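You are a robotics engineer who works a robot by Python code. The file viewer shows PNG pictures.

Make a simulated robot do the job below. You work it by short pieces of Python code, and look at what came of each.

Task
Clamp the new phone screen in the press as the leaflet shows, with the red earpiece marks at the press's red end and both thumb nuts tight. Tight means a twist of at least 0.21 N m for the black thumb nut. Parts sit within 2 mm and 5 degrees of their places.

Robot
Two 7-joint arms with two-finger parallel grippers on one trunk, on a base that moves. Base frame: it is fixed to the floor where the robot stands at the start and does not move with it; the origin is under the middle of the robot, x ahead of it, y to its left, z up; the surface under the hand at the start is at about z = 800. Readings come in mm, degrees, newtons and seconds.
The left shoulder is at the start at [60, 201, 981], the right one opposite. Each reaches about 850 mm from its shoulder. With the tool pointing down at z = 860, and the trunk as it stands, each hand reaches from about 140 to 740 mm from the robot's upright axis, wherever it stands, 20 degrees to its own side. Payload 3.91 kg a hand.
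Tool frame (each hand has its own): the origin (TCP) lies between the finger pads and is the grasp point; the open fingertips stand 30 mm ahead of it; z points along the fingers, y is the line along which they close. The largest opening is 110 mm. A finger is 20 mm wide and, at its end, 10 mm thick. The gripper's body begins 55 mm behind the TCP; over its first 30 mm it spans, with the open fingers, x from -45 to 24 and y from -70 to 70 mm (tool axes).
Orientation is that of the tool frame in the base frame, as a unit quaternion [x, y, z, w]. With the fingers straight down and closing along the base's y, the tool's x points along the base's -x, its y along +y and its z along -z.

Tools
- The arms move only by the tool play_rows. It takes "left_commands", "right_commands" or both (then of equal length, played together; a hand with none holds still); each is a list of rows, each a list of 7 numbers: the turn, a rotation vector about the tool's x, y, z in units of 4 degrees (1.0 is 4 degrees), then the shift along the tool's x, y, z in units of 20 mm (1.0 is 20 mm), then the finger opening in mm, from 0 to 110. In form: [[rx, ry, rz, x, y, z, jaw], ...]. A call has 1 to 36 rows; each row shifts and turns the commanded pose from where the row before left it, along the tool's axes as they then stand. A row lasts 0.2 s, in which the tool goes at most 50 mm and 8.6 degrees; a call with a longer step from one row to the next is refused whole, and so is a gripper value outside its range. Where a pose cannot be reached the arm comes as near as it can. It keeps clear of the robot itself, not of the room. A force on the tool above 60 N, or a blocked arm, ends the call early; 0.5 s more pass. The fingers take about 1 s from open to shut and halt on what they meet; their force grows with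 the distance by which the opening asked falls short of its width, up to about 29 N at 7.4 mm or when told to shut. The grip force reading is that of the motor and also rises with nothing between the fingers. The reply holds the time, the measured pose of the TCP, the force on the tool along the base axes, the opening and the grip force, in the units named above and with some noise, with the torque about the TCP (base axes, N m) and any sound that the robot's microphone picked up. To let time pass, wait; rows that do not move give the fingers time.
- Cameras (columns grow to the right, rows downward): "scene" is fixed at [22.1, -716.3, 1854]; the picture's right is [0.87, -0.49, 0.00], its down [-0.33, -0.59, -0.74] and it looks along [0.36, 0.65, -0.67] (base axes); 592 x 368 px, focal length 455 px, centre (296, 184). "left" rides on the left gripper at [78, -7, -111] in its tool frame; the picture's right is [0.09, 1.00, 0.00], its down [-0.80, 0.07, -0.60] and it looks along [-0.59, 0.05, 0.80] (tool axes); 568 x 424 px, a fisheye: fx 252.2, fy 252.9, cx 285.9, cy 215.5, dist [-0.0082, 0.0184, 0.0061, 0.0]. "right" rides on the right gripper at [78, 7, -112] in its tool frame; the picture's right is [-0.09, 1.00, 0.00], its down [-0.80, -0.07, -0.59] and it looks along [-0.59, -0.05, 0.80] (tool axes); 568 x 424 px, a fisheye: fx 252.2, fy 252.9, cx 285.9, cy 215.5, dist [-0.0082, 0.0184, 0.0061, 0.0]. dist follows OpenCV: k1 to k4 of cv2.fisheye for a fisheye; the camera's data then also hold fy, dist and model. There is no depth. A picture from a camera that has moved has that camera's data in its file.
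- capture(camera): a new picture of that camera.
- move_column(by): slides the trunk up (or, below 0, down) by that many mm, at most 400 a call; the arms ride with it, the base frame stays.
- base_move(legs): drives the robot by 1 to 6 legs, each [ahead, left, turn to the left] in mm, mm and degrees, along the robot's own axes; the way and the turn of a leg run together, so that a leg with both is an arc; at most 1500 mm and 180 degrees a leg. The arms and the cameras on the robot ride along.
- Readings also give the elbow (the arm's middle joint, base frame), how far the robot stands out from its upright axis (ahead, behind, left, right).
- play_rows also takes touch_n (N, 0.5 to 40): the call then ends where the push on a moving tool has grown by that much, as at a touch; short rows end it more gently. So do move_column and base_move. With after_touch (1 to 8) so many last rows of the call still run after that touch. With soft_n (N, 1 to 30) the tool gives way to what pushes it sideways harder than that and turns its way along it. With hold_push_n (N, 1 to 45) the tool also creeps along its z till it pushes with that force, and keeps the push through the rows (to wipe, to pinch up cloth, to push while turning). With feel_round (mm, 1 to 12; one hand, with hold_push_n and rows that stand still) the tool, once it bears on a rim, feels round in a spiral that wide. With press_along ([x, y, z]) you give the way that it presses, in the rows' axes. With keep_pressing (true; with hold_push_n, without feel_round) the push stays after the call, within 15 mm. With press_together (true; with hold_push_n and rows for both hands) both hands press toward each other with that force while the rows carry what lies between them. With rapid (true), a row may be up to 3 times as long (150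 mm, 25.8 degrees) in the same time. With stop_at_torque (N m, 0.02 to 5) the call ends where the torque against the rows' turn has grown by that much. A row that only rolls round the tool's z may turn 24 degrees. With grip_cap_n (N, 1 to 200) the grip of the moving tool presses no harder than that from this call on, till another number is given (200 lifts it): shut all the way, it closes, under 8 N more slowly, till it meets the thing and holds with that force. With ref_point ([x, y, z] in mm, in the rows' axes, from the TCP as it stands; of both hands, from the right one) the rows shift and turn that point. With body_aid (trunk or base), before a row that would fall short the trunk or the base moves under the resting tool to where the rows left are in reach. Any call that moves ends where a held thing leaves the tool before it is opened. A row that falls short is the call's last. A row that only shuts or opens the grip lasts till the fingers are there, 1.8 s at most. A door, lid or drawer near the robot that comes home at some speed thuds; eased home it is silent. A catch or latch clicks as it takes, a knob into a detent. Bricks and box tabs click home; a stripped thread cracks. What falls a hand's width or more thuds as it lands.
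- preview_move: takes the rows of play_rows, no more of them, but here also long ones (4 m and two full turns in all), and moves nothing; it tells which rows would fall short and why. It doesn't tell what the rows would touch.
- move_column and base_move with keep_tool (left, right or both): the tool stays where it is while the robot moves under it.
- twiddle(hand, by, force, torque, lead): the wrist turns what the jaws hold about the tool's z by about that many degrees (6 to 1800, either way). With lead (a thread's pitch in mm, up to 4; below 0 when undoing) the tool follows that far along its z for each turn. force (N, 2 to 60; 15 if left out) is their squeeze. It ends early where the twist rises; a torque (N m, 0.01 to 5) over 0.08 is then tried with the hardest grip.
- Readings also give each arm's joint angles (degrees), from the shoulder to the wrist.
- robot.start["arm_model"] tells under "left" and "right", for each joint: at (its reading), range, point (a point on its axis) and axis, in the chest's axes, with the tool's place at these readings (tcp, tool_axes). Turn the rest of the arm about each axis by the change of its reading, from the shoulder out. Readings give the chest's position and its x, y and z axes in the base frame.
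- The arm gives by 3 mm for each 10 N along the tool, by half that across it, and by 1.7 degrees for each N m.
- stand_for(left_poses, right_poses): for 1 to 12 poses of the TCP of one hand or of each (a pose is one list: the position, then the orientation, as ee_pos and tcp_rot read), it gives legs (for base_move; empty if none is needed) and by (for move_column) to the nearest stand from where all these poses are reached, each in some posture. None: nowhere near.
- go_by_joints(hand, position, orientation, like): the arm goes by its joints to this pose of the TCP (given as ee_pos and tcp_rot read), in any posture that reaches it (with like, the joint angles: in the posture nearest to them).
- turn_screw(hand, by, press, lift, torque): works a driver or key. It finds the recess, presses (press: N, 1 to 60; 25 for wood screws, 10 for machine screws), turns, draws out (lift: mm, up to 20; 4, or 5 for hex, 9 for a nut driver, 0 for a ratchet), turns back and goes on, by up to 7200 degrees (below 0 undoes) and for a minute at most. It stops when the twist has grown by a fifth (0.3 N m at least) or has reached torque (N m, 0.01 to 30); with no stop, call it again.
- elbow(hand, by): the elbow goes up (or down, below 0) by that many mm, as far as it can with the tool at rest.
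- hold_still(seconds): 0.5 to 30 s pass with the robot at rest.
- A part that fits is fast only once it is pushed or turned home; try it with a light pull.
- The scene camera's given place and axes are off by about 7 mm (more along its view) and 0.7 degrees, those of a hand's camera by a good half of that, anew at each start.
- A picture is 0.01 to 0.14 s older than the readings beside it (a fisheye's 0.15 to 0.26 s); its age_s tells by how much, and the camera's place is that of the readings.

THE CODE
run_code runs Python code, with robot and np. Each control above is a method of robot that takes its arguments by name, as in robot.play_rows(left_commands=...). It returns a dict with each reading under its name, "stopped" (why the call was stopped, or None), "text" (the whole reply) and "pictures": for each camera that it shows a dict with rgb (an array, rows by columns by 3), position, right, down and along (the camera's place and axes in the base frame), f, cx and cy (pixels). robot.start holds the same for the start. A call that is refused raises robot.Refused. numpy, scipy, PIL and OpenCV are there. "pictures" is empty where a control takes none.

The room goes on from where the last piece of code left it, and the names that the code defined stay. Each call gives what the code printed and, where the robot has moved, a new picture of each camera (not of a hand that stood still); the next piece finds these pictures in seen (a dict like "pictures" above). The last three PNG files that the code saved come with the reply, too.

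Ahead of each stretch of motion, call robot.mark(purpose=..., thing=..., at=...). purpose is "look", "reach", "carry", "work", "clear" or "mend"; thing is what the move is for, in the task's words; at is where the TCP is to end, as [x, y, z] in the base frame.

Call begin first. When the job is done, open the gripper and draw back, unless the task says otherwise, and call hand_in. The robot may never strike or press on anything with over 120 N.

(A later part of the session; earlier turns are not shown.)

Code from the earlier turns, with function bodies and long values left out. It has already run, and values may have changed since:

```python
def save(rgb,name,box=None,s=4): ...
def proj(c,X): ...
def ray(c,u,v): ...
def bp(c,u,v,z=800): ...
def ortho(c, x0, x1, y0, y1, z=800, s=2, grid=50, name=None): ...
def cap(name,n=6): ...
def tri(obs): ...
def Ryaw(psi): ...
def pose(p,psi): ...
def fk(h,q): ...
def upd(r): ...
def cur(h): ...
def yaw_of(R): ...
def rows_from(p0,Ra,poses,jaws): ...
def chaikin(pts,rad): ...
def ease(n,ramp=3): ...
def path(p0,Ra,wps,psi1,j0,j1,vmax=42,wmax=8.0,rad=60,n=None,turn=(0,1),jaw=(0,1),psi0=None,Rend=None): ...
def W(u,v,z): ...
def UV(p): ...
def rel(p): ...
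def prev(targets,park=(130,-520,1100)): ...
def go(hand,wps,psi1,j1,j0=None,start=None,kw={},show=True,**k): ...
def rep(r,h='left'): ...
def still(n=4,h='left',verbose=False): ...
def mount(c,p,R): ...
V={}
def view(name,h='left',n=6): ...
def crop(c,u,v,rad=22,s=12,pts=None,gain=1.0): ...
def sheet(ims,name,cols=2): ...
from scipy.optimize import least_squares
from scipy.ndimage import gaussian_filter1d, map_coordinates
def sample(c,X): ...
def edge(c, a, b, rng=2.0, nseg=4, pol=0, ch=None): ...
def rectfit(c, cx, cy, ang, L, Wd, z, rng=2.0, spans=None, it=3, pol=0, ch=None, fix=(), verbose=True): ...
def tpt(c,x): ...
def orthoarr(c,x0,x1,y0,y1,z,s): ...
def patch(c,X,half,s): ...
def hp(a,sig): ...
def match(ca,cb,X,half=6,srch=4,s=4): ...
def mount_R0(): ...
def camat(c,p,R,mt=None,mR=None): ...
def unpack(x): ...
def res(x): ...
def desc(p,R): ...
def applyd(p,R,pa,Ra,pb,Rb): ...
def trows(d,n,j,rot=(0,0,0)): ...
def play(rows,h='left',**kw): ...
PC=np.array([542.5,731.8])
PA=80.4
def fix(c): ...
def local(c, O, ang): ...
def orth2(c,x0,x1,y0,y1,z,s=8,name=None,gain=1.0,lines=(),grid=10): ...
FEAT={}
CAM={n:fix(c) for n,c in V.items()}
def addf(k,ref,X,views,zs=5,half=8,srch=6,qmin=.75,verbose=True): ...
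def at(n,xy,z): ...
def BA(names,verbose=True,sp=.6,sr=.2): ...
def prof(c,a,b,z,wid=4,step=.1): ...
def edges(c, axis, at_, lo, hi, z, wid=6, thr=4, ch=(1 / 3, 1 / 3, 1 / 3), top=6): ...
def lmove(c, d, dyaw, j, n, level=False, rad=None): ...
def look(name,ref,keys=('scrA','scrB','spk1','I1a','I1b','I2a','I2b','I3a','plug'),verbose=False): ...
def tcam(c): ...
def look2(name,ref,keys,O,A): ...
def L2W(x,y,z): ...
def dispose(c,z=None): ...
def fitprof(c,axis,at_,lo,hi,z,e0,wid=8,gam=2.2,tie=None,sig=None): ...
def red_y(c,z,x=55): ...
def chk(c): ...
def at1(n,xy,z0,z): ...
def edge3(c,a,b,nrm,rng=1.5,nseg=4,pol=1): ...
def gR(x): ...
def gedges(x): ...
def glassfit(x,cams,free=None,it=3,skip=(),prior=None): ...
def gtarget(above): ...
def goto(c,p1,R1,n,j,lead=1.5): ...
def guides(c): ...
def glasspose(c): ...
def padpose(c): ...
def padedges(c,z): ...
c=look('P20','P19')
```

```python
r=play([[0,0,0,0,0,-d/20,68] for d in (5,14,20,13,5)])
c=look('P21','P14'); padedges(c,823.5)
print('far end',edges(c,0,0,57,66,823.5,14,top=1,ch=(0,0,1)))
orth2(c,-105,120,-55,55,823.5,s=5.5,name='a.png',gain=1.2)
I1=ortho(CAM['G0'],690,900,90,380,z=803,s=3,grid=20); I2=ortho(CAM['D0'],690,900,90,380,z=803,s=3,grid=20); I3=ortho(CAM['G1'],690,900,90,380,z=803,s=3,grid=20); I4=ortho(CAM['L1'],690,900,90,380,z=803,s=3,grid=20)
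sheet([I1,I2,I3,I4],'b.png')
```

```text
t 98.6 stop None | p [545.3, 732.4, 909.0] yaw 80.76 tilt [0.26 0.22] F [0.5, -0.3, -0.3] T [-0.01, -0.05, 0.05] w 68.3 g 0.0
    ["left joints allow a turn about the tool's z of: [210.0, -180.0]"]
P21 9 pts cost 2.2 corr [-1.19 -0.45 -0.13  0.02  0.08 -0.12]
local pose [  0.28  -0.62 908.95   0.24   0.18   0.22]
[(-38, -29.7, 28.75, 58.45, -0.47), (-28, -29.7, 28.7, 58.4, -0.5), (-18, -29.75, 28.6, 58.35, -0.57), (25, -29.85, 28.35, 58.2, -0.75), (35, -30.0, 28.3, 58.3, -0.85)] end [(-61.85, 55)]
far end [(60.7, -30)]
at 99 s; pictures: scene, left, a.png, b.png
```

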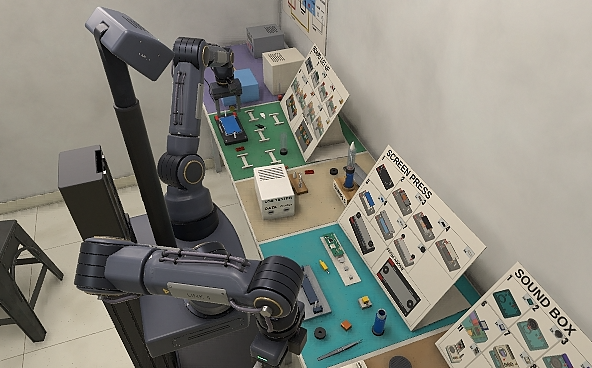

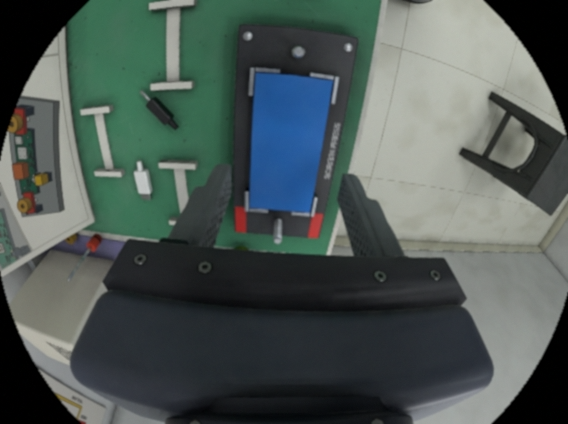

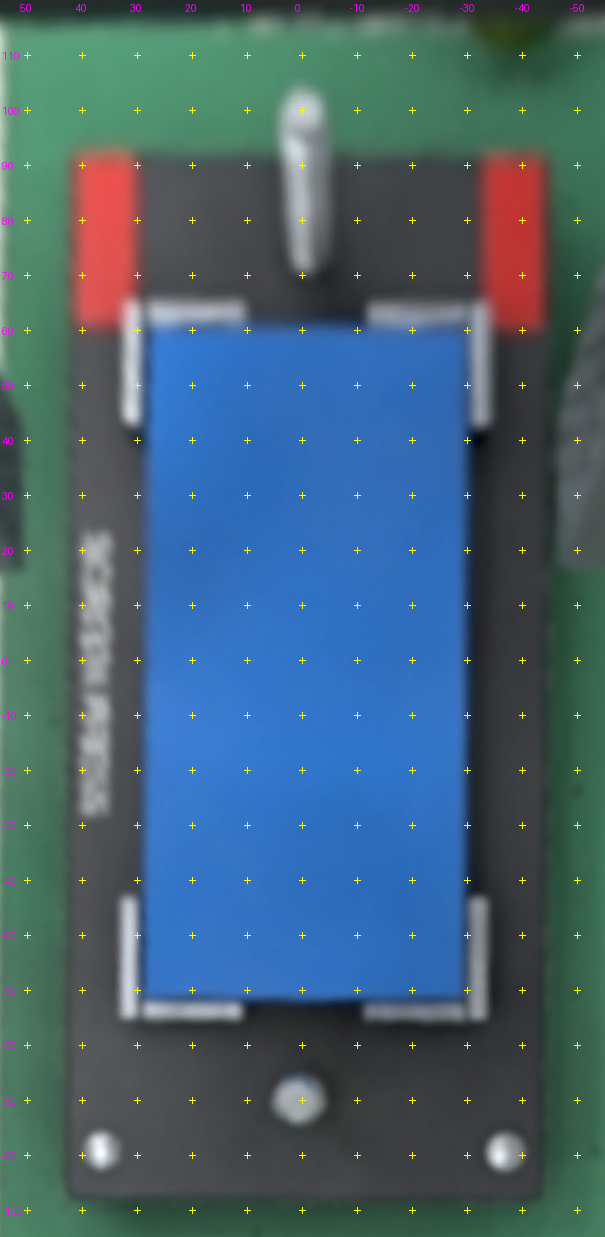

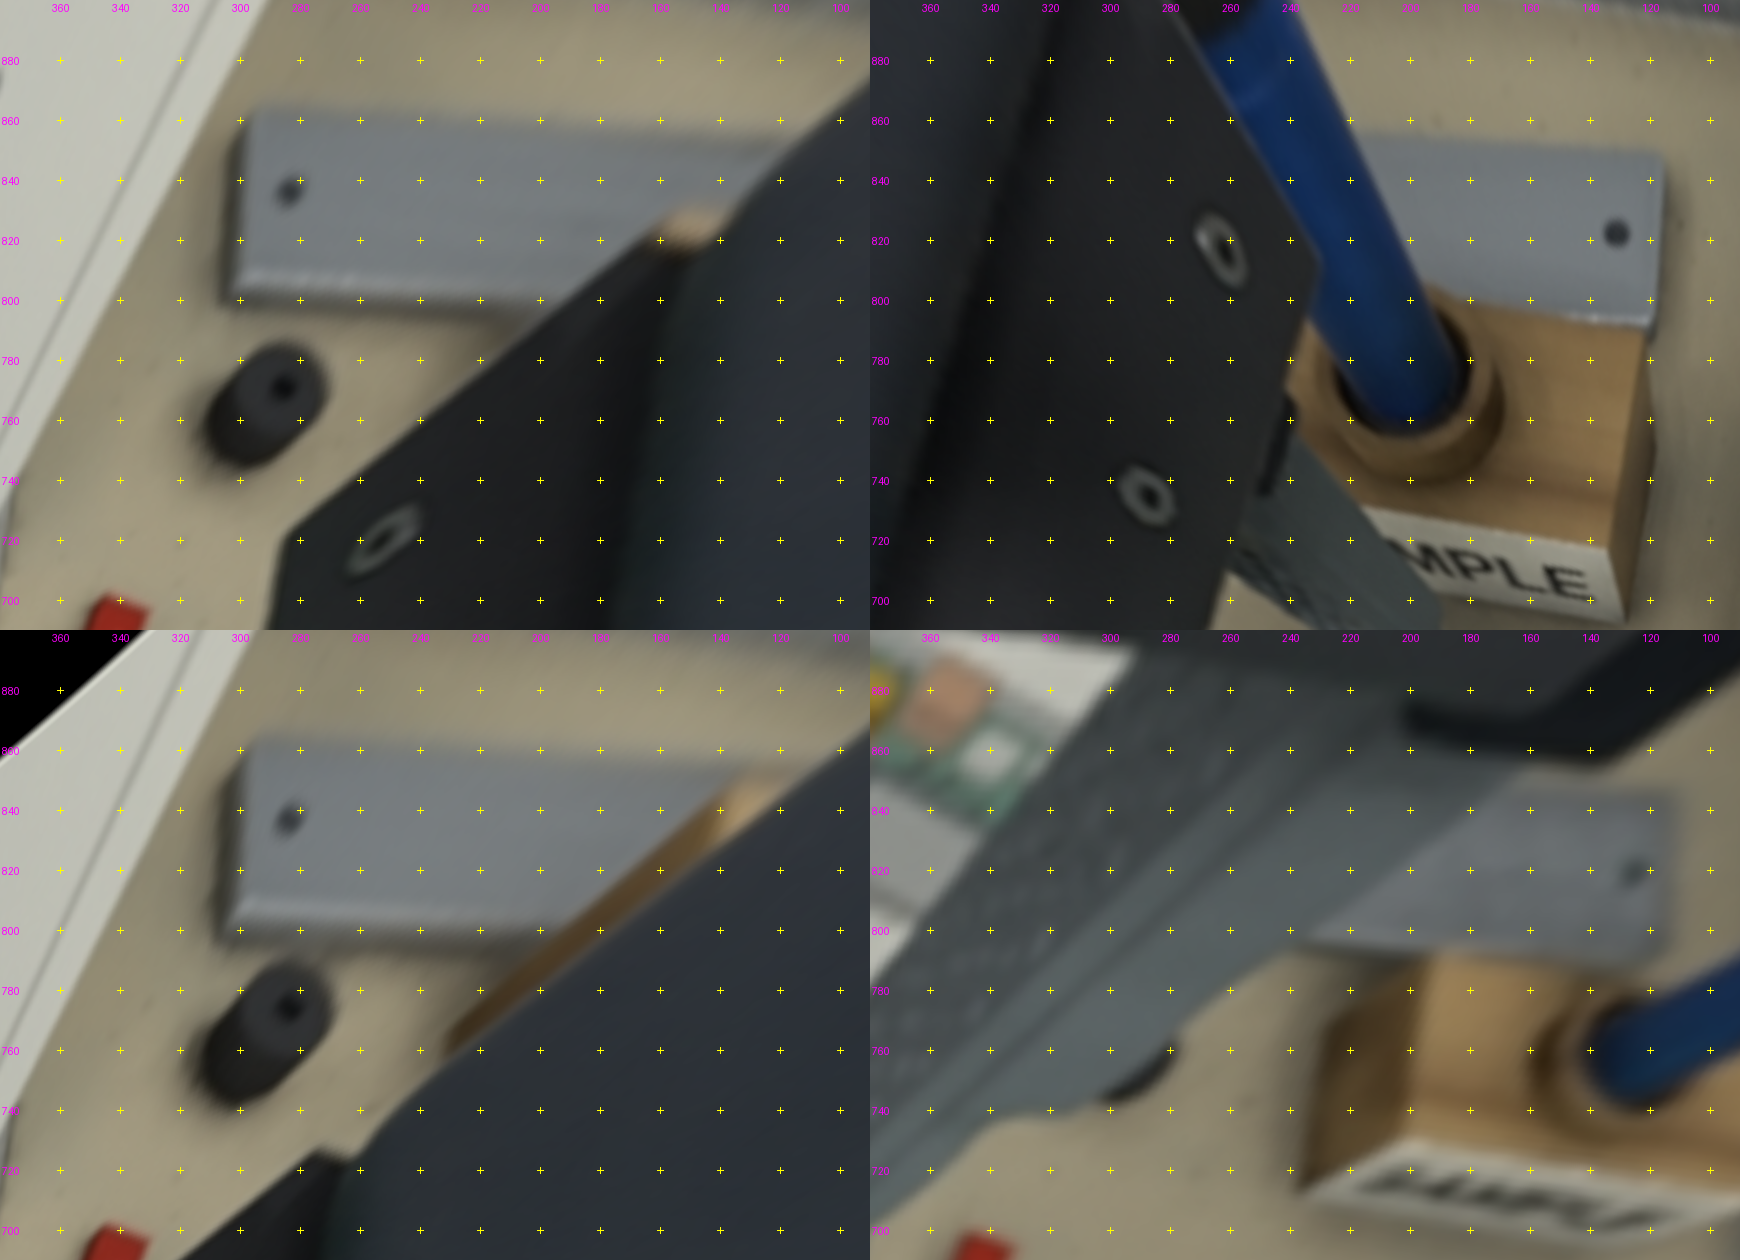

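```python
S2=cap('scene',6)
sheet([crop(V['L1'],72,232,rad=36,s=8),crop(S2,351,165,rad=36,s=8),crop(V['B0'],65,320,rad=73,s=4),crop(V['D0'],70,290,rad=73,s=4)],'a.png')
t=tcam(V['D0'])
def onx(u,v,x):
    w=ray(t,u,v); return (t['position']+w*(-x-t['position'][0])/w[0]).round(1)
for uv in [(127,241),(104,283),(445,259),(466,298),(72,360),(492,365),(105,293),(460,307),(180,420),(400,420)]: print(uv,onx(*uv,24),onx(*uv,35))
ortho(CAM['D0'],700,1000,-20,260,z=800,s=3,grid=20,name='b.png')
ortho(CAM['G0'],650,1050,120,520,z=800,s=2.4,grid=20,name='c.png')
```

```text
(127, 241) [-24.  -53.6  58.3] [-35.  -43.9  69.1]
(104, 283) [-24.  -53.   75.9] [-35.  -43.4  83. ]
(445, 259) [-24.   54.5  57.6] [-35.   41.5  68.5]
(466, 298) [-24.   54.3  75.1] [-35.   41.4  82.4]
(72, 360) [-24.  -51.1  99.2] [-35.  -41.9 101.5]
(492, 365) [-24.   52.1  98.2] [-35.   39.7 100.6]
(105, 293) [-24.  -50.9  79. ] [-35.  -41.7  85.5]
(460, 307) [-24.   49.9  78.1] [-35.   37.9  84.8]
(180, 420) [-24.  -22.4 105.1] [-35.  -19.2 106.1]
(400, 420) [-24.   20.7 105.3] [-35.   14.8 106.2]
at 99 s; pictures: a.png, b.png, c.png
```

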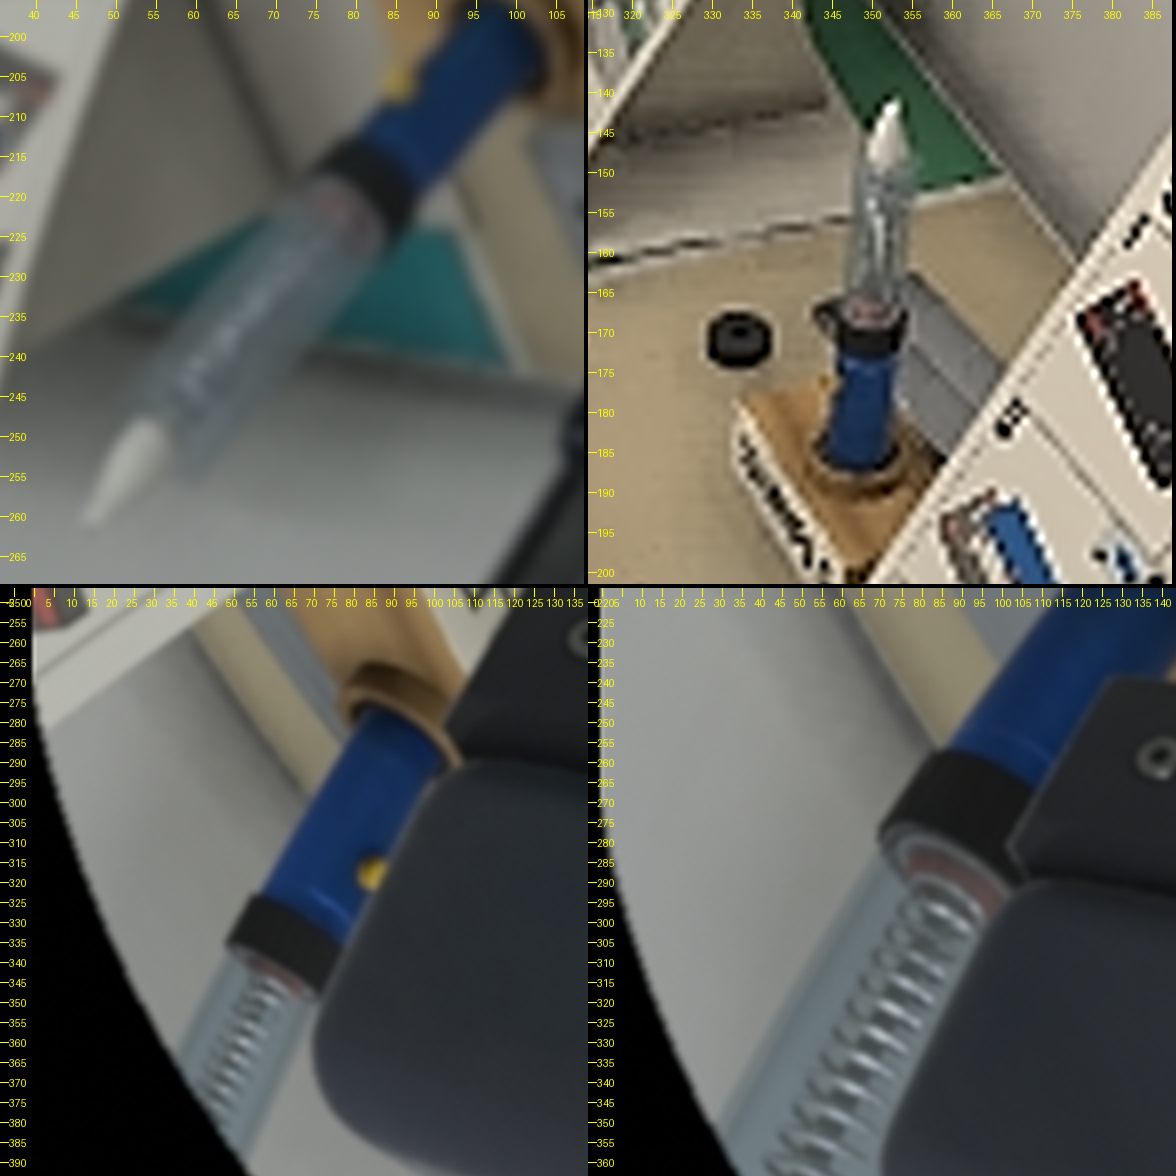

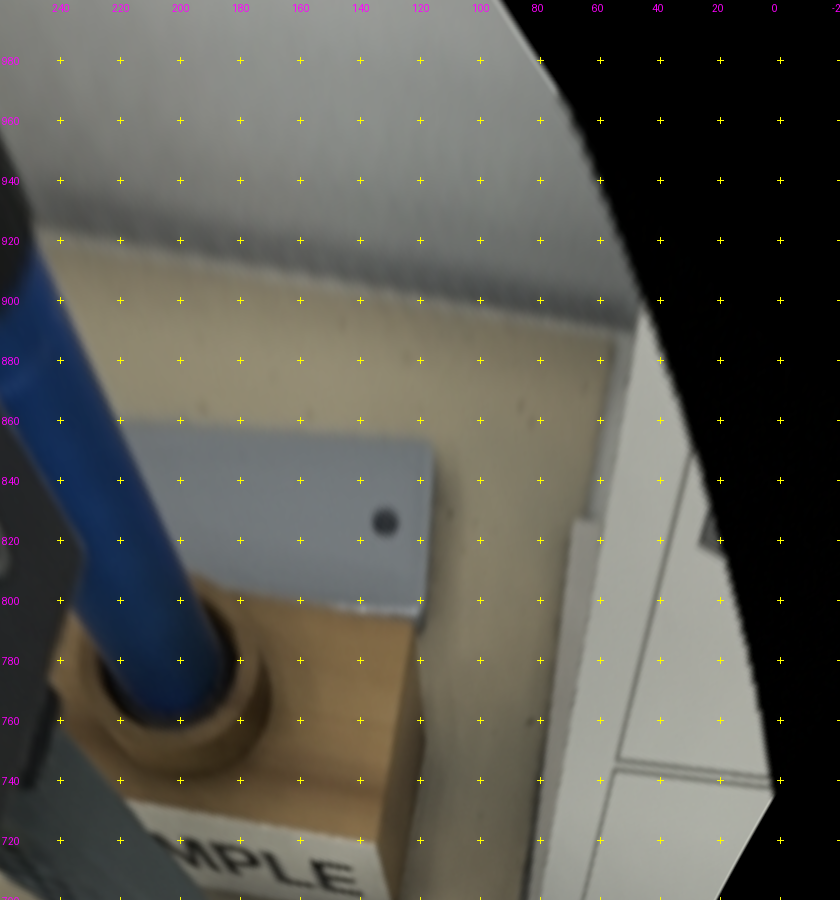

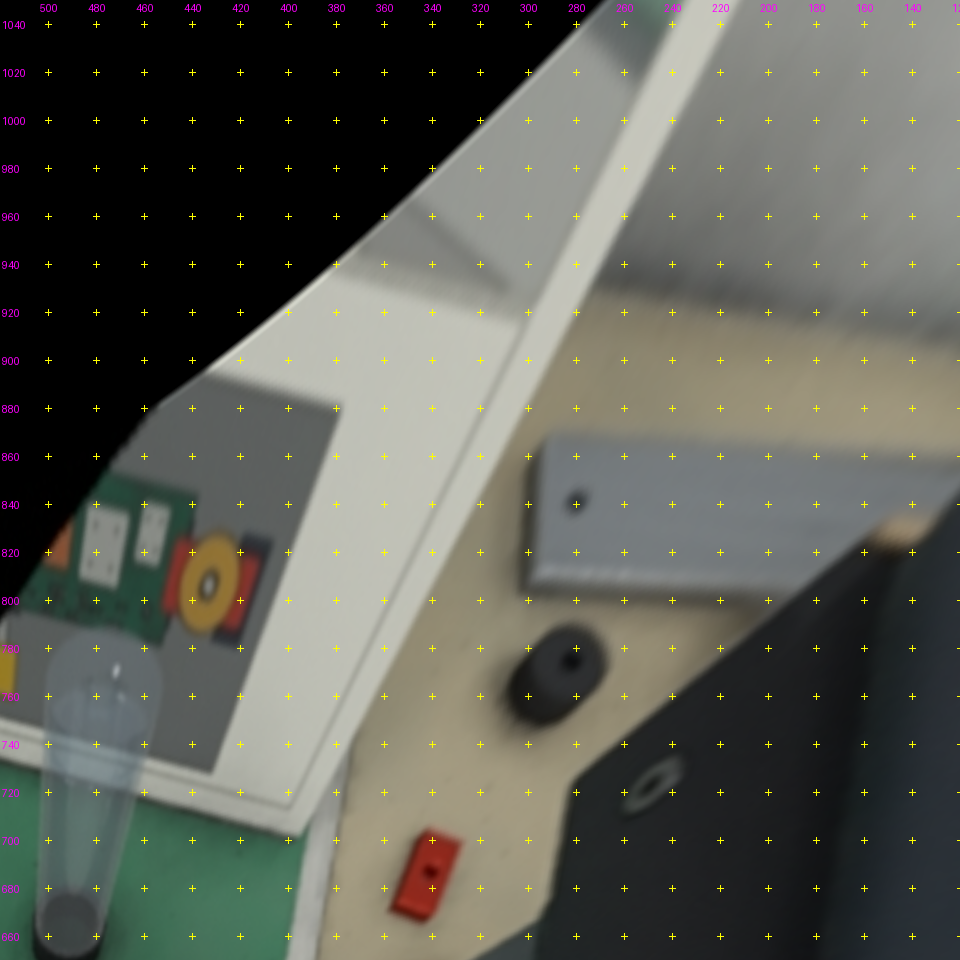

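```python
print('collar',tri([(CAM['L1'],79.5,221.5),(CAM['D0'],87,288),(CAM['B0'],60,339.5)]),tri([(CAM['L1'],79.5,221.5),(S2,350,167.5)]))
print('tip',tri([(CAM['L1'],46.5,260.5),(S2,352.7,141.3)]))
for z in (990,1000,1010,1020): print(z,bp(CAM['L1'],46.5,260.5,z).round())
def uvo(n,x,y,z): return proj(CAM[n],np.array([x,y,z],float))
print('block top front -v',tri([(CAM['D0'],*uvo('D0',717.5,135,803)),(CAM['D2'],130.5,147.5)]))
for z in (830,835,840):
    print(z,[bp(CAM[n],*uvo(n,x,y,803),z).round() for n,x,y in [('D0',717.5,135),('D0',788,122),('L1',730,199),('L1',790,191)]])
print('hole -v',tri([(CAM['D0'],*uvo('D0',822.3,131,803)),(CAM['L1'],*uvo('L1',819.5,126,803))]))
for z in (803,804,805,806): print(z,[bp(CAM[n],*uvo(n,x,y,803),z).round(1) for n,x,y in [('D0',822.3,131),('G0',836.3,283.5),('G1',837,283.5),('D0',850,115),('D0',793,120)]])
print('nutB',tri([(CAM['G0'],*uvo('G0',771,285,803)),(CAM['G1'],*uvo('G1',774.5,283.5,803)),(S2,333.4,169.7)]))
for z in (810,812,814): print(z,[bp(CAM[n],*uvo(n,x,y,803),z).round(1) for n,x,y in [('G0',771,285),('G1',774.5,283.5)]])
# scene camera offsets on the table near here
print(bp(S2,*np.array([255+505/10-.5,130+322/10-.5]),800), 'leaflet2 foot true ~ (702,395)')
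for z in (1000,1030,1060,1090): print(z,bp(S2,349.5,94.5,z).round(),bp(S2,388,144.5,z).round())
```

```text
collar (array([733.8, 177. , 921.4]), [array([-0.4,  1. ]), array([ 1.9, -1.1]), array([ 0.6, -0.2])]) (array([727.9, 176.3, 914.7]), [array([-0.1, -3.7]), array([ 1.6, -1.5])])
tip (array([ 727.3,  176.6, 1020.5]), [array([-0.2, -4.4]), array([ 1.5, -1.8])])
990 [770. 100. 990.]
1000 [ 759.  121. 1000.]
1010 [ 749.  143. 1010.]
1020 [ 738.  165. 1020.]
block top front -v (array([757.9, 141.3, 738.1]), [array([-0.8, -4.2]), array([1.1, 4.9])])
830 [array([700., 130., 830.]), array([760., 119., 830.]), array([717., 224., 830.]), array([773., 217., 830.])]
835 [array([697., 129., 835.]), array([755., 119., 835.]), array([715., 229., 835.]), array([770., 222., 835.])]
840 [array([694., 129., 840.]), array([750., 118., 840.]), array([712., 234., 840.]), array([767., 227., 840.])]
hole -v (array([816.9, 130.4, 807.2]), [array([ 0.2, -0.1]), array([-0. ,  0.1])])
803 [array([822.3, 131. , 803. ]), array([836.3, 283.5, 803. ]), array([837. , 283.5, 803. ]), array([850., 115., 803.]), array([793., 120., 803.])]
804 [array([821.1, 130.8, 804. ]), array([834.7, 284.7, 804. ]), array([834.9, 285. , 804. ]), array([848.6, 114.9, 804. ]), array([792. , 119.9, 804. ])]
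805 [array([819.9, 130.7, 805. ]), array([833.1, 285.9, 805. ]), array([832.9, 286.4, 805. ]), array([847.3, 114.9, 805. ]), array([790.9, 119.8, 805. ])]
806 [array([818.7, 130.5, 806. ]), array([831.5, 287.1, 806. ]), array([830.8, 287.9, 806. ]), array([845.9, 114.8, 806. ]), array([789.9, 119.7, 806. ])]
nutB (array([751.2, 299.2, 811.4]), [array([-4.1, -1.5]), array([-4.4, -0.5]), array([ 1.6, -2.8])])
810 [array([762.2, 293.3, 810. ]), array([763.1, 293.7, 810. ])]
812 [array([759.7, 295.7, 812. ]), array([759.8, 296.6, 812. ])]
814 [array([757.2, 298.1, 814. ]), array([756.6, 299.6, 814. ])]
[679.823 388.687 800.   ] leaflet2 foot true ~ (702,395)
1000 [ 883.  428. 1000.] [ 821.  126. 1000.]
1030 [ 853.  388. 1030.] [ 793.   96. 1030.]
1060 [ 823.  348. 1060.] [ 765.   67. 1060.]
1090 [ 793.  308. 1090.] [ 737.   37. 1090.]
at 99 s; pictures: none, as the robot has not moved
```

```python
robot.mark(purpose='reach',thing='press plate',at=[826,238,831])
r=upd(robot.move_column(by=130)); rep(r); print(r['trunk travel left (down, up)'],r['chest position'],r['left_elbow'],r['left_joint angles'])
p0,Ra=cur('left')
wps=[np.array([690,290,1030]),np.array([826.2,238,1010]),np.array([826.2,238,905])]
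rows=path(p0,Ra,wps,85.5,68,72,rad=50,vmax=42); print(len(rows)); print(robot.preview_move(left_commands=rows)['text'])
out=rows_from(p0,Ra,[(np.array(p,float),Ryaw(85.5)) for p in [(690,290,1030),(826,238,1010),(826,238,830),(826,238,1085),(690,290,1085),(547,760,960),(547,760,850)]],[70]*7)
print(robot.preview_move(left_commands=out)['text'])
t=tcam(V['L2'])
def onx(u,v,x):
    w=ray(t,u,v); return (t['position']+w*(-x-t['position'][0])/w[0]).round(1)
for uv in [(221.3,163.8),(206,164.5),(196,183.5),(190.5,186),(156,237),(364,176),(376,198),(387,202),(413,254)]: print(uv,onx(*uv,9.6))
```

```text
t 100.7 stop None | p [544.6, 732.6, 1039.1] yaw 80.76 tilt [0.19 0.31] F [0.4, -0.1, 0.0] T [-0.03, 0.01, -0.01] w 68.3 g 0.1
[-556.0, 34.0] [150.9, 178.3, 1109.9] [368.4, 513.6, 1383.1] [31.6, 20.8, -32.4, 81.5, 1.8, 63.2, 28.9]
20
every row is in reach
every row is in reach
(221.3, 163.8) [ -9.6 -40.8 -30.2]
(206, 164.5) [ -9.6 -50.3 -28.3]
(196, 183.5) [ -9.6 -49.4  -4.4]
(190.5, 186) [ -9.6 -51.6  -1.5]
(156, 237) [ -9.6 -54.1  39.9]
(364, 176) [ -9.6  49.6 -29.9]
(376, 198) [-9.6 49.6 -3.7]
(387, 202) [-9.6 55.4 -0.6]
(413, 254) [-9.6 54.4 40.2]
at 101 s; pictures: scene, right, left
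```

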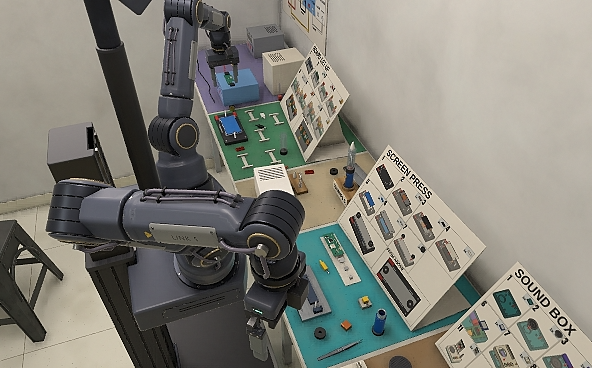

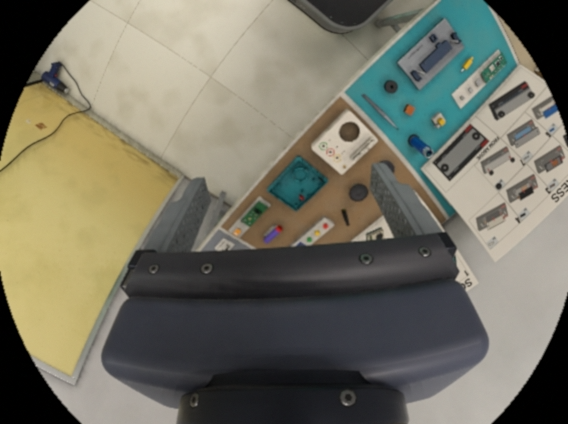

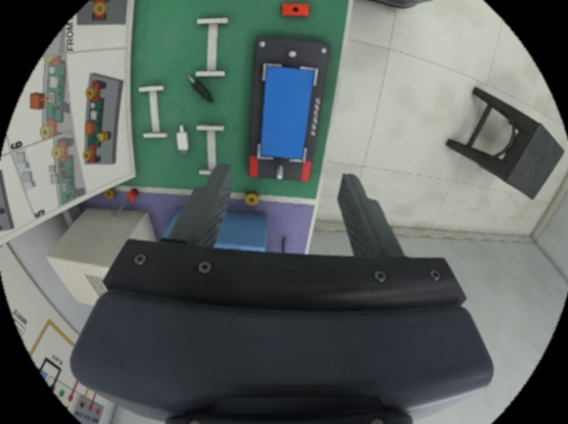

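```python
c=look('P22','P21')
r=play(rows); print(r['left_elbow'],r['left_joint angles'])
view('T0'); CAM['T0']=fix(V['T0'])
ortho(CAM['T0'],720,920,100,330,z=806,s=5,grid=10,name='a.png')
```

```text
P22 9 pts cost 9.2 corr [-0.74 -0.19 -1.06 -0.04  0.42 -0.03]
local pose [   0.27   -1.25 1038.37    0.32   -0.22    0.42]
t 105.9 stop None | p [821.8, 234.8, 904.5] yaw 85.06 tilt [-0.17 -0.15] F [0.3, -0.6, 0.2] T [-0.02, -0.02, 0.01] w 71.8 g 0.1
    ["left joints allow a turn about the tool's z of: [290.0, -80.0]"]
[545.7, 302.1, 1241.8] [-10.3, 69.3, -18.7, 48.1, -2.9, 65.1, 99.0]
at 106 s; pictures: scene, left, a.png
```

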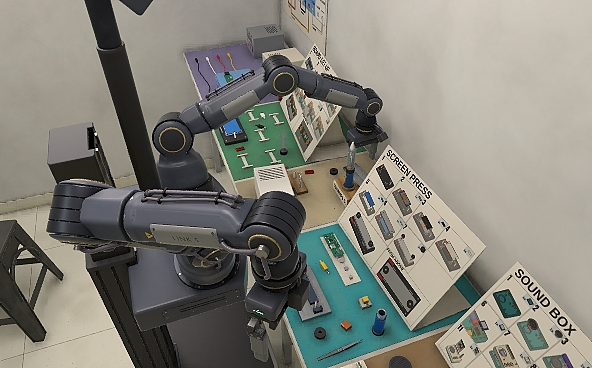

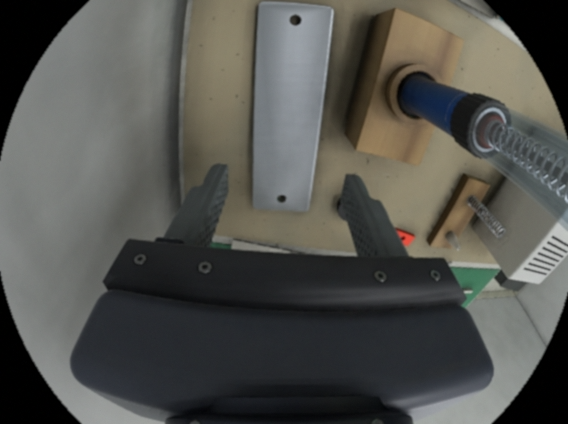

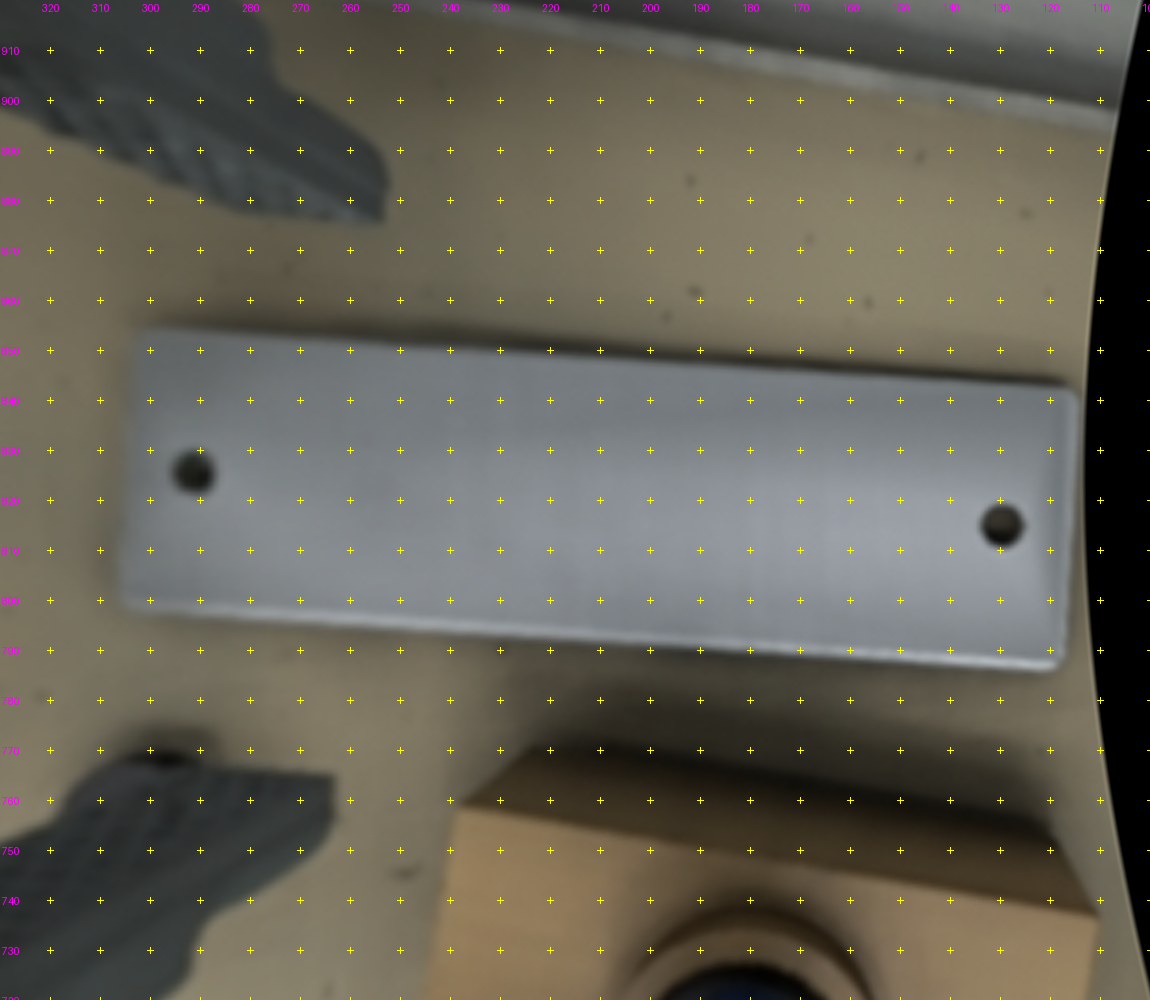

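```python
c=CAM['T0']
def circ(c,x,y,z,r0,pol=1,rng=1.5,angs=None,verbose=True,ch=None):
    p=np.array([x,y,r0],float); angs=np.radians(np.arange(0,360,15) if angs is None else np.array(angs))
    for it in range(3):
        t=np.arange(-rng-1,rng+1.001,.05); d=np.stack([np.cos(angs),np.sin(angs)],1)
        da=np.radians([-5,0,5]); I=0
        for e in da:
            dd=np.stack([np.cos(angs+e),np.sin(angs+e)],1); Q=p[:2]+(p[2]+t)[None,:,None]*dd[:,None,:]
            I=I+sample(c,np.concatenate([Q,np.full(Q.shape[:2]+(1,),z)],-1))
        G=gaussian_filter1d(I,5,axis=1,order=1); g=pol*(G.sum(-1) if ch is None else G@np.array(ch)); g[:,np.abs(t)>rng]=-1e9
        pts=p[:2]+(p[2]+t[g.argmax(1)])[:,None]*d
        s=least_squares(lambda q:np.hypot(*(pts-q[:2]).T)-q[2],p,loss='soft_l1',f_scale=.15); p=s.x
    if verbose: print('circ',p.round(2),'rms %.2f'%np.sqrt(np.mean(s.fun**2)))
    return p
for z in (806,808):
    a=bp(c,*proj(c,np.array([815,129.7,806.])),z); b=bp(c,*proj(c,np.array([825.8,291.3,806.])),z)
    h1=circ(c,a[0],a[1],z,4.4); h2=circ(c,b[0],b[1],z,4.4); d=h2[:2]-h1[:2]; print(z,np.linalg.norm(d),np.degrees(np.arctan2(d[1],d[0])),(h1+h2)/2)
TC=(h1[:2]+h2[:2])/2; TA=np.degrees(np.arctan2(d[1],d[0]))
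cl=local(c,TC,TA)
for xx in (-60,0,60): print(xx,edges(cl,1,xx,-33,-24,808,10),edges(cl,1,xx,24,33,808,10))
for k,X in {'t1':(862,191,806),'t2':(884,192,806),'t3':(859.7,156.3,806),'t4':(856.8,196.7,806),'t5':(888.7,146,806),'t6':(877.3,125,806),'t7':(745.5,249,806)}.items():
    Xg=bp(c,*proj(c,np.array(X,float)),800); addf(k,'T0',Xg,['D0','D1'],zs=.3,half=4,srch=5,qmin=.7)
    if k not in FEAT: FEAT[k]=dict(X=Xg,z0=800,zs=.3,obs={'T0':proj(c,Xg)})
print('block corner',[bp(cl,*proj(c,np.array([x,y,806.])),840).round(1) for x,y in [(759.3,238),(737,110.5)]])
```

```text
circ [814.85 129.52   4.17] rms 0.04
circ [825.52 291.12   4.07] rms 0.12
806 161.95743764984394 86.22319329655492 [820.183 210.318   4.12 ]
circ [814.93 129.79   4.14] rms 0.05
circ [825.49 289.84   4.03] rms 0.11
808 160.40149436290906 86.22351567393032 [820.208 209.814   4.081]
-60 [(-30.3, -25), (-28.15, 43)] [(26.05, 21), (28.05, -59), (30.2, 5)]
0 [(-31.55, -16), (-27.95, 36)] [(25.75, 11), (28.15, -41)]
60 [(-30.9, -6), (-27.9, 22)] [(25.75, 13), (28.1, -30)]
t1 ['D0 [1.1 0.4] q0.76', 'D1 [2.  1.3] q0.59']
t2 ['D0 [1.2 0.4] q0.75', 'D1 [2.1 1.7] q0.67']
t3 ['D0 [1.4 0.4] q0.81', 'D1 [2.6 1.4] q0.47']
t4 ['D0 None q0.00', 'D1 [1.3 0.9] q0.61']
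t5 ['D0 [1.7 0.3] q0.79', 'D1 [2.9 1.3] q0.77']
t6 ['D0 [1.8 0.5] q0.78', 'D1 [2.6 1.2] q0.77']
t7 ['D0 [-3.9 -0.5] q0.61', 'D1 None q0.00']
block corner [array([ 11.7,  51.4, 840. ]), array([-96.,  63., 840.])]
at 106 s; pictures: none, as the robot has not moved
```

```python
print(desc(cl['tp'],cl['tR']))
rows=lmove(cl,(-cl['tp'][0],-cl['tp'][1]-.3,876-cl['tp'][2]),-yaw_of(cl['tR']),63,5,level=True)
r=play(rows); print(r['left_elbow'])
TK=('t1','t2','t3','t4','t5','t6')
cl=look2('T1','T0',TK,TC,TA)
circ(cl,-80,0,808,4.2); print([ (edges(cl,1,xx,-31,-24,808,10,top=1),edges(cl,1,xx,27,33,808,10,top=1)) for xx in (-60,-30,50)])
orth2(cl,-100,100,-60,75,840,s=5,name='a.png')
```

```text
[ 25.04   0.06 904.5   -1.17  -0.17  -0.15]
t 107.4 stop None | p [820.7, 210.7, 874.8] yaw 86.11 tilt [ 0.08 -0.08] F [0.5, 0.3, 0.1] T [0.01, -0.01, -0.03] w 63.1 g 0.0
    ["left joints allow a turn about the tool's z of: [290.0, -80.0]"]
[548.8, 288.2, 1221.2]
T1 6 pts cost 1.7 corr [ 0.01  0.55  0.29  0.05 -0.03 -0.03]
local pose [-466.74 -360.74  875.09    5.68    0.11   -0.13]
  in part frame [  1.62  -0.04 875.09  -0.14   0.11  -0.13]
circ [-80.28  -0.06   4.19] rms 0.05
[([(-28.0, 45)], [(28.0, -66)]), ([(-27.75, 37)], [(28.15, -52)]), ([(-27.7, 24)], [(28.2, -28)])]
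at 107 s; pictures: scene, left, a.png
```

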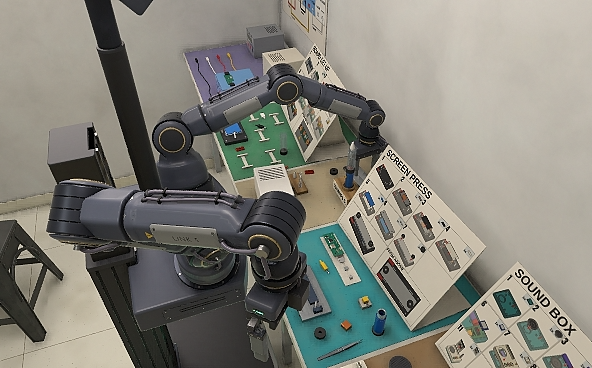

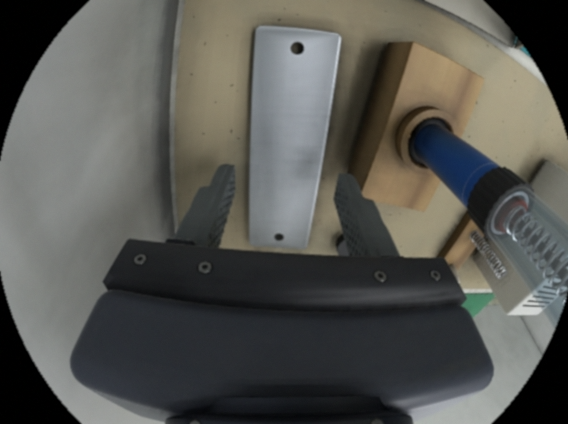

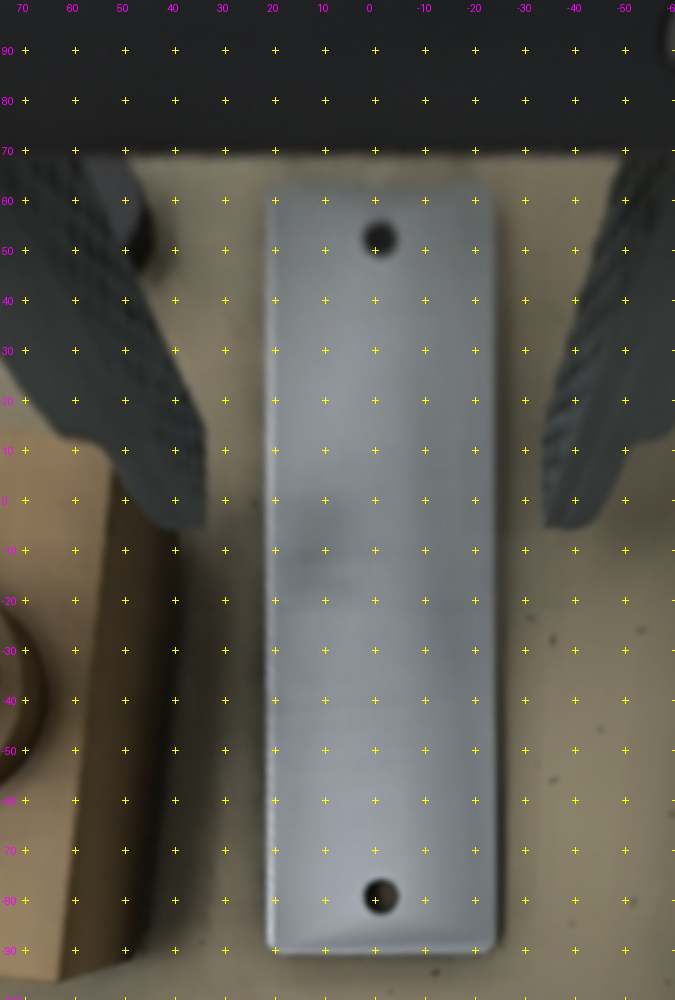

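```python
rows=lmove(cl,(-1.6,0.1,832.0-cl['tp'][2]),0.25,63,6)
r=play(rows,touch_n=4); print(r['left_elbow'])
cl=look2('T2','T1',TK,TC,TA)
circ(cl,-80,0,808,4.2); print([ (edges(cl,1,xx,-31,-24,808,10,top=1),edges(cl,1,xx,27,33,808,10,top=1)) for xx in (-60,-30,40)])
```

```text
t 109.7 stop None | p [821.0, 209.6, 830.6] yaw 86.60 tilt [-0.08 -0.08] F [-1.0, -0.2, -0.3] T [0.0, 0.0, 0.0] w 63.1 g 0.0
    ["left joints allow a turn about the tool's z of: [290.0, -80.0]"]
[560.5, 285.5, 1193.3]
T2 4 pts cost 2.5 corr [-0.29  1.04  1.28  0.05 -0.05 -0.05]
local pose [-468.27 -361.37  832.54    6.15   -0.04   -0.13]
  in part frame [  0.04  -0.51 832.54   0.33  -0.04  -0.13]
circ [-80.15  -0.14   4.32] rms 0.04
[([(-28.05, 54)], [(27.65, -75)]), ([(-27.95, 48)], [(27.7, -52)]), ([(-28.0, 38)], [(27.8, -37)])]
at 110 s; pictures: scene, left
```

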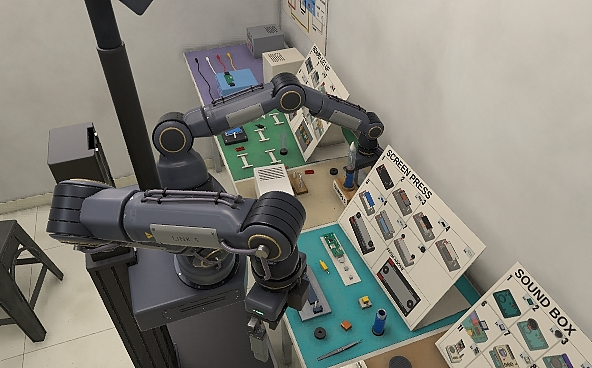

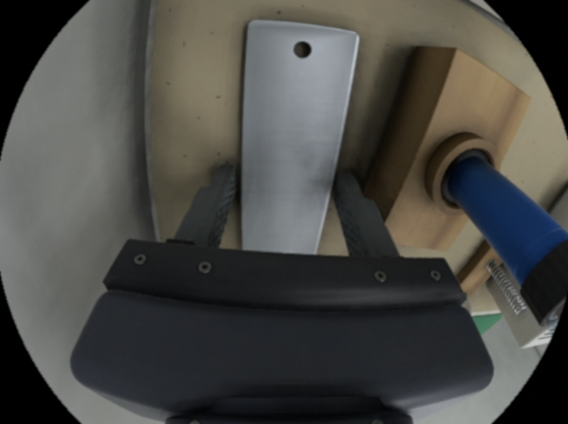

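```python
r=play(trows((0,0,0),1,40),grip_cap_n=200)
cl=look2('T3','T2',TK,TC,TA); zt=808-cl['tp'][2]; print(zt)
def platepose(c,z):
    h=circ(c,c['tp'][0]-80.2,c['tp'][1]-80*np.radians(yaw_of(c['tR'])),z,4.3)
    x=rectfit(c,c['tp'][0],c['tp'][1],yaw_of(c['tR']),189,55.8,z,rng=1.2,pol=-1,spans=[(0,-85,-18),(1,-85,-18),(0,20,48),(1,20,48),(3,-20,20)],fix=(3,))
    return h,x
platepose(tcam(V['T3']),zt)
ims=[]
for n in ('P4','P14','P21','P22'):
    cc=local(CAM[n],PC,PA); ims.append(crop(cc,*proj(cc,np.array([80,-.7,832.])),rad=18,s=12))
for n in ('P1','P4','P21','P22'):
    cc=local(CAM[n],PC,PA); ims.append(crop(cc,*proj(cc,np.array([-80,0,840.])),rad=18,s=12))
sheet(ims,'a.png',cols=4)
```

```text
t 110.5 stop None | p [821.2, 209.9, 830.9] yaw 86.51 tilt [ 0.24 -0.09] F [-1.1, -0.3, 0.1] T [0.09, -0.03, 0.03] w 55.7 g 28.9
    ["left joints allow a turn about the tool's z of: [290.0, -80.0]"]
T3 5 pts cost 0.8 corr [-0.36  0.01  0.21  0.02 -0.01 -0.02]
local pose [-468.27 -361.32  831.8     6.09    0.25   -0.11]
  in part frame [  0.04  -0.46 831.8    0.27   0.25  -0.11]
-23.801289223389176
circ [-80.35   0.15   4.33] rms 0.05
rect [  0.27  -0.18  -0.22 189.    55.77] rms 0.05
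at 110 s; pictures: scene, left, a.png
```

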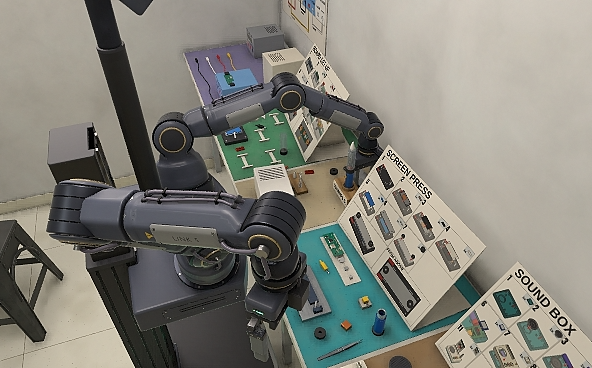

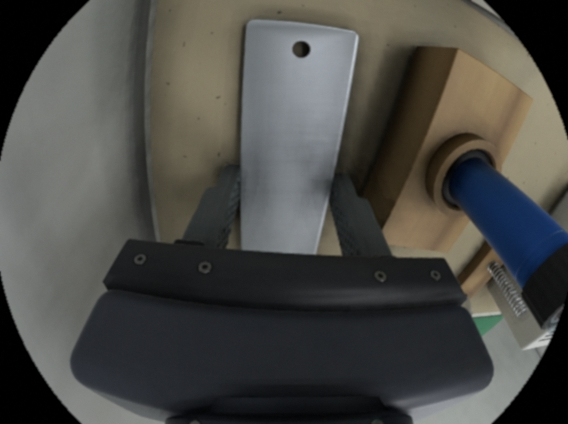

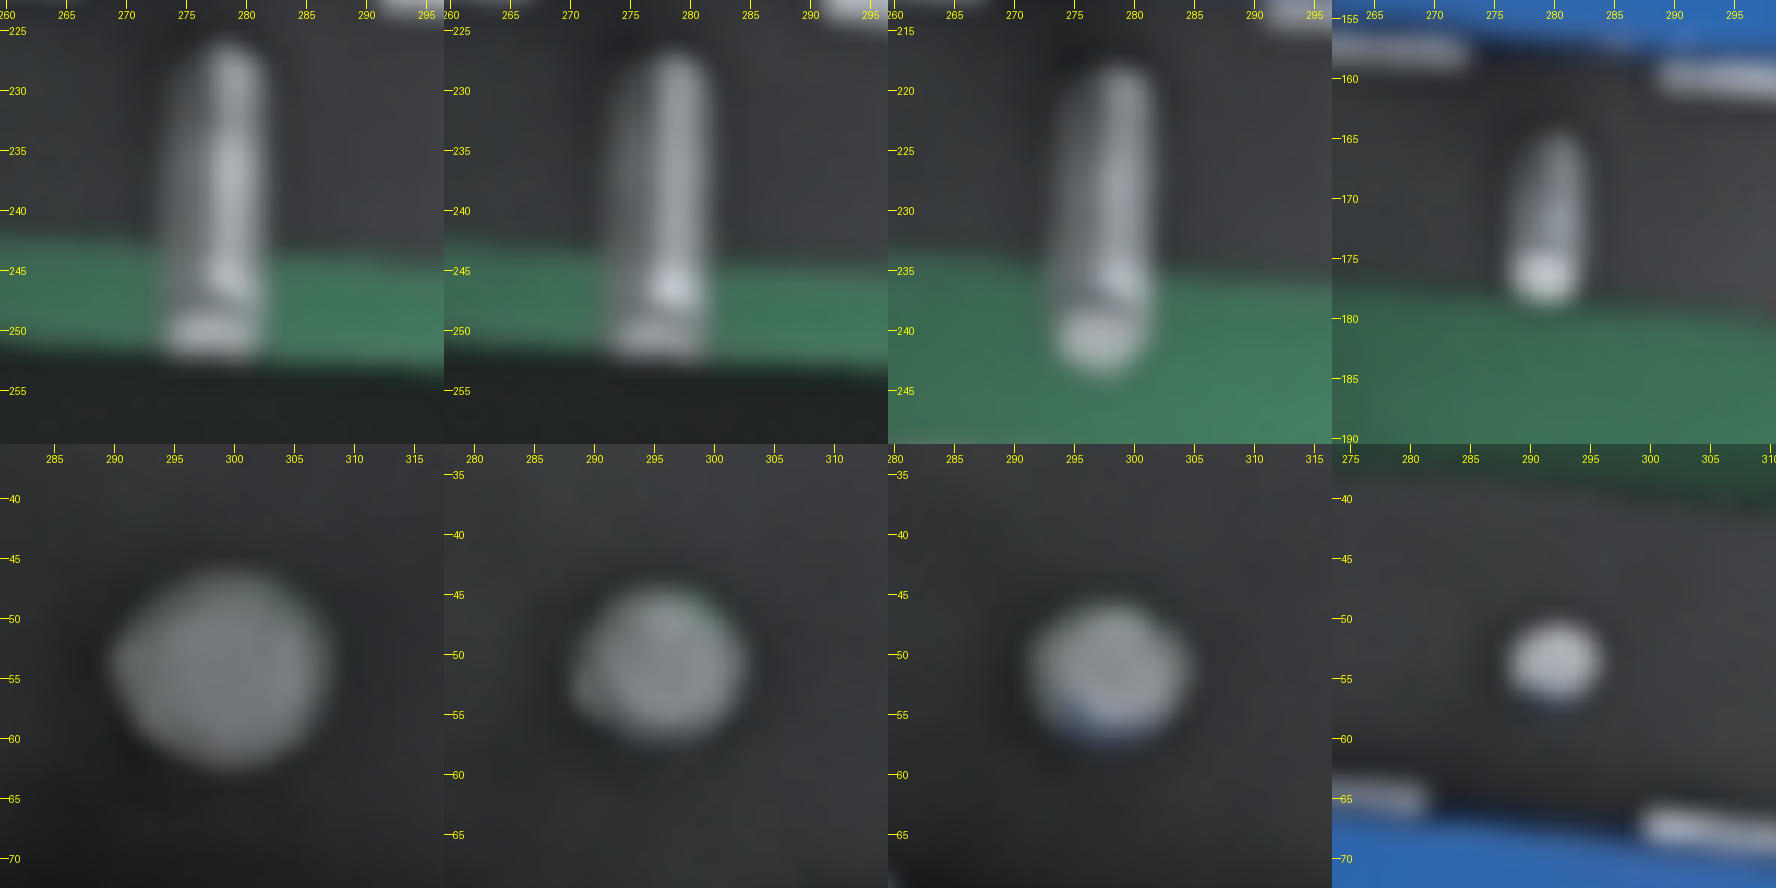

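```python
LC={n:local(CAM[n],PC,PA) for n in ('P1','P4','P14','P21','P22','L1','L0')}
def tri2(obs):
    X,_=tri(obs); s=least_squares(lambda X:np.concatenate([proj(c,X)-[u,v] for c,u,v in obs]),X); return s.x.round(2),s.fun.round(1)
print('far',tri2([(LC['P21'],277.1,241.2),(LC['P22'],279.3,176.3),(LC['L1'],437.0,76.5),(LC['L0'],441.5,216.3)]))
print('near',tri2([(LC['P1'],299.8,54.3),(LC['P4'],296,50.9),(LC['P21'],297.9,51.5),(LC['P22'],292.2,53.5),(LC['L1'],338.0,50.7)]))
for n in ('P1','P4','P14','P21'):
    circ(LC[n],-80,-.3,842,3.9,pol=-1)
for n in ('P4','P14','P21'):
    print(n,edges(LC[n],1,80,-7,6,835,3,top=3))
c=CAM['T3']; p0,Ra=c['tp'],c['tR']
wps=[np.array([820.5,212,1092]),np.array([680,275,1092]),L2W(-20,0,965),L2W(0,-.5,886)]
rows=path(p0,Ra,wps,PA,40,40,rad=45,vmax=36,turn=(.3,.9)); print(len(rows)); print(robot.preview_move(left_commands=rows)['text'])
```

```text
far (array([ 80.63,  -0.82, 844.66]), array([ 0.2, -0.5, -0. ,  0.3,  0.1,  0.2,  0.4,  0.6]))
near (array([-79.74,  -0.14, 844.94]), array([-0.1, -0. , -0.4,  0.2,  0.4, -0.3,  0.1,  0.2,  0. , -0.3]))
circ [-79.68  -0.29   4.03] rms 0.12
circ [-79.87  -0.01   3.93] rms 0.37
circ [-79.71  -0.55   3.91] rms 0.27
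circ [-79.5   -0.28   3.89] rms 0.47
P4 [(-5.05, 14), (-1.1, 28), (2.65, -34)]
P14 [(-5.25, 13), (-1.2, 29), (2.45, -35)]
P21 [(-5.35, 18), (-1.2, 24), (2.75, -39)]
29
every row is in reach
at 110 s; pictures: scene
```

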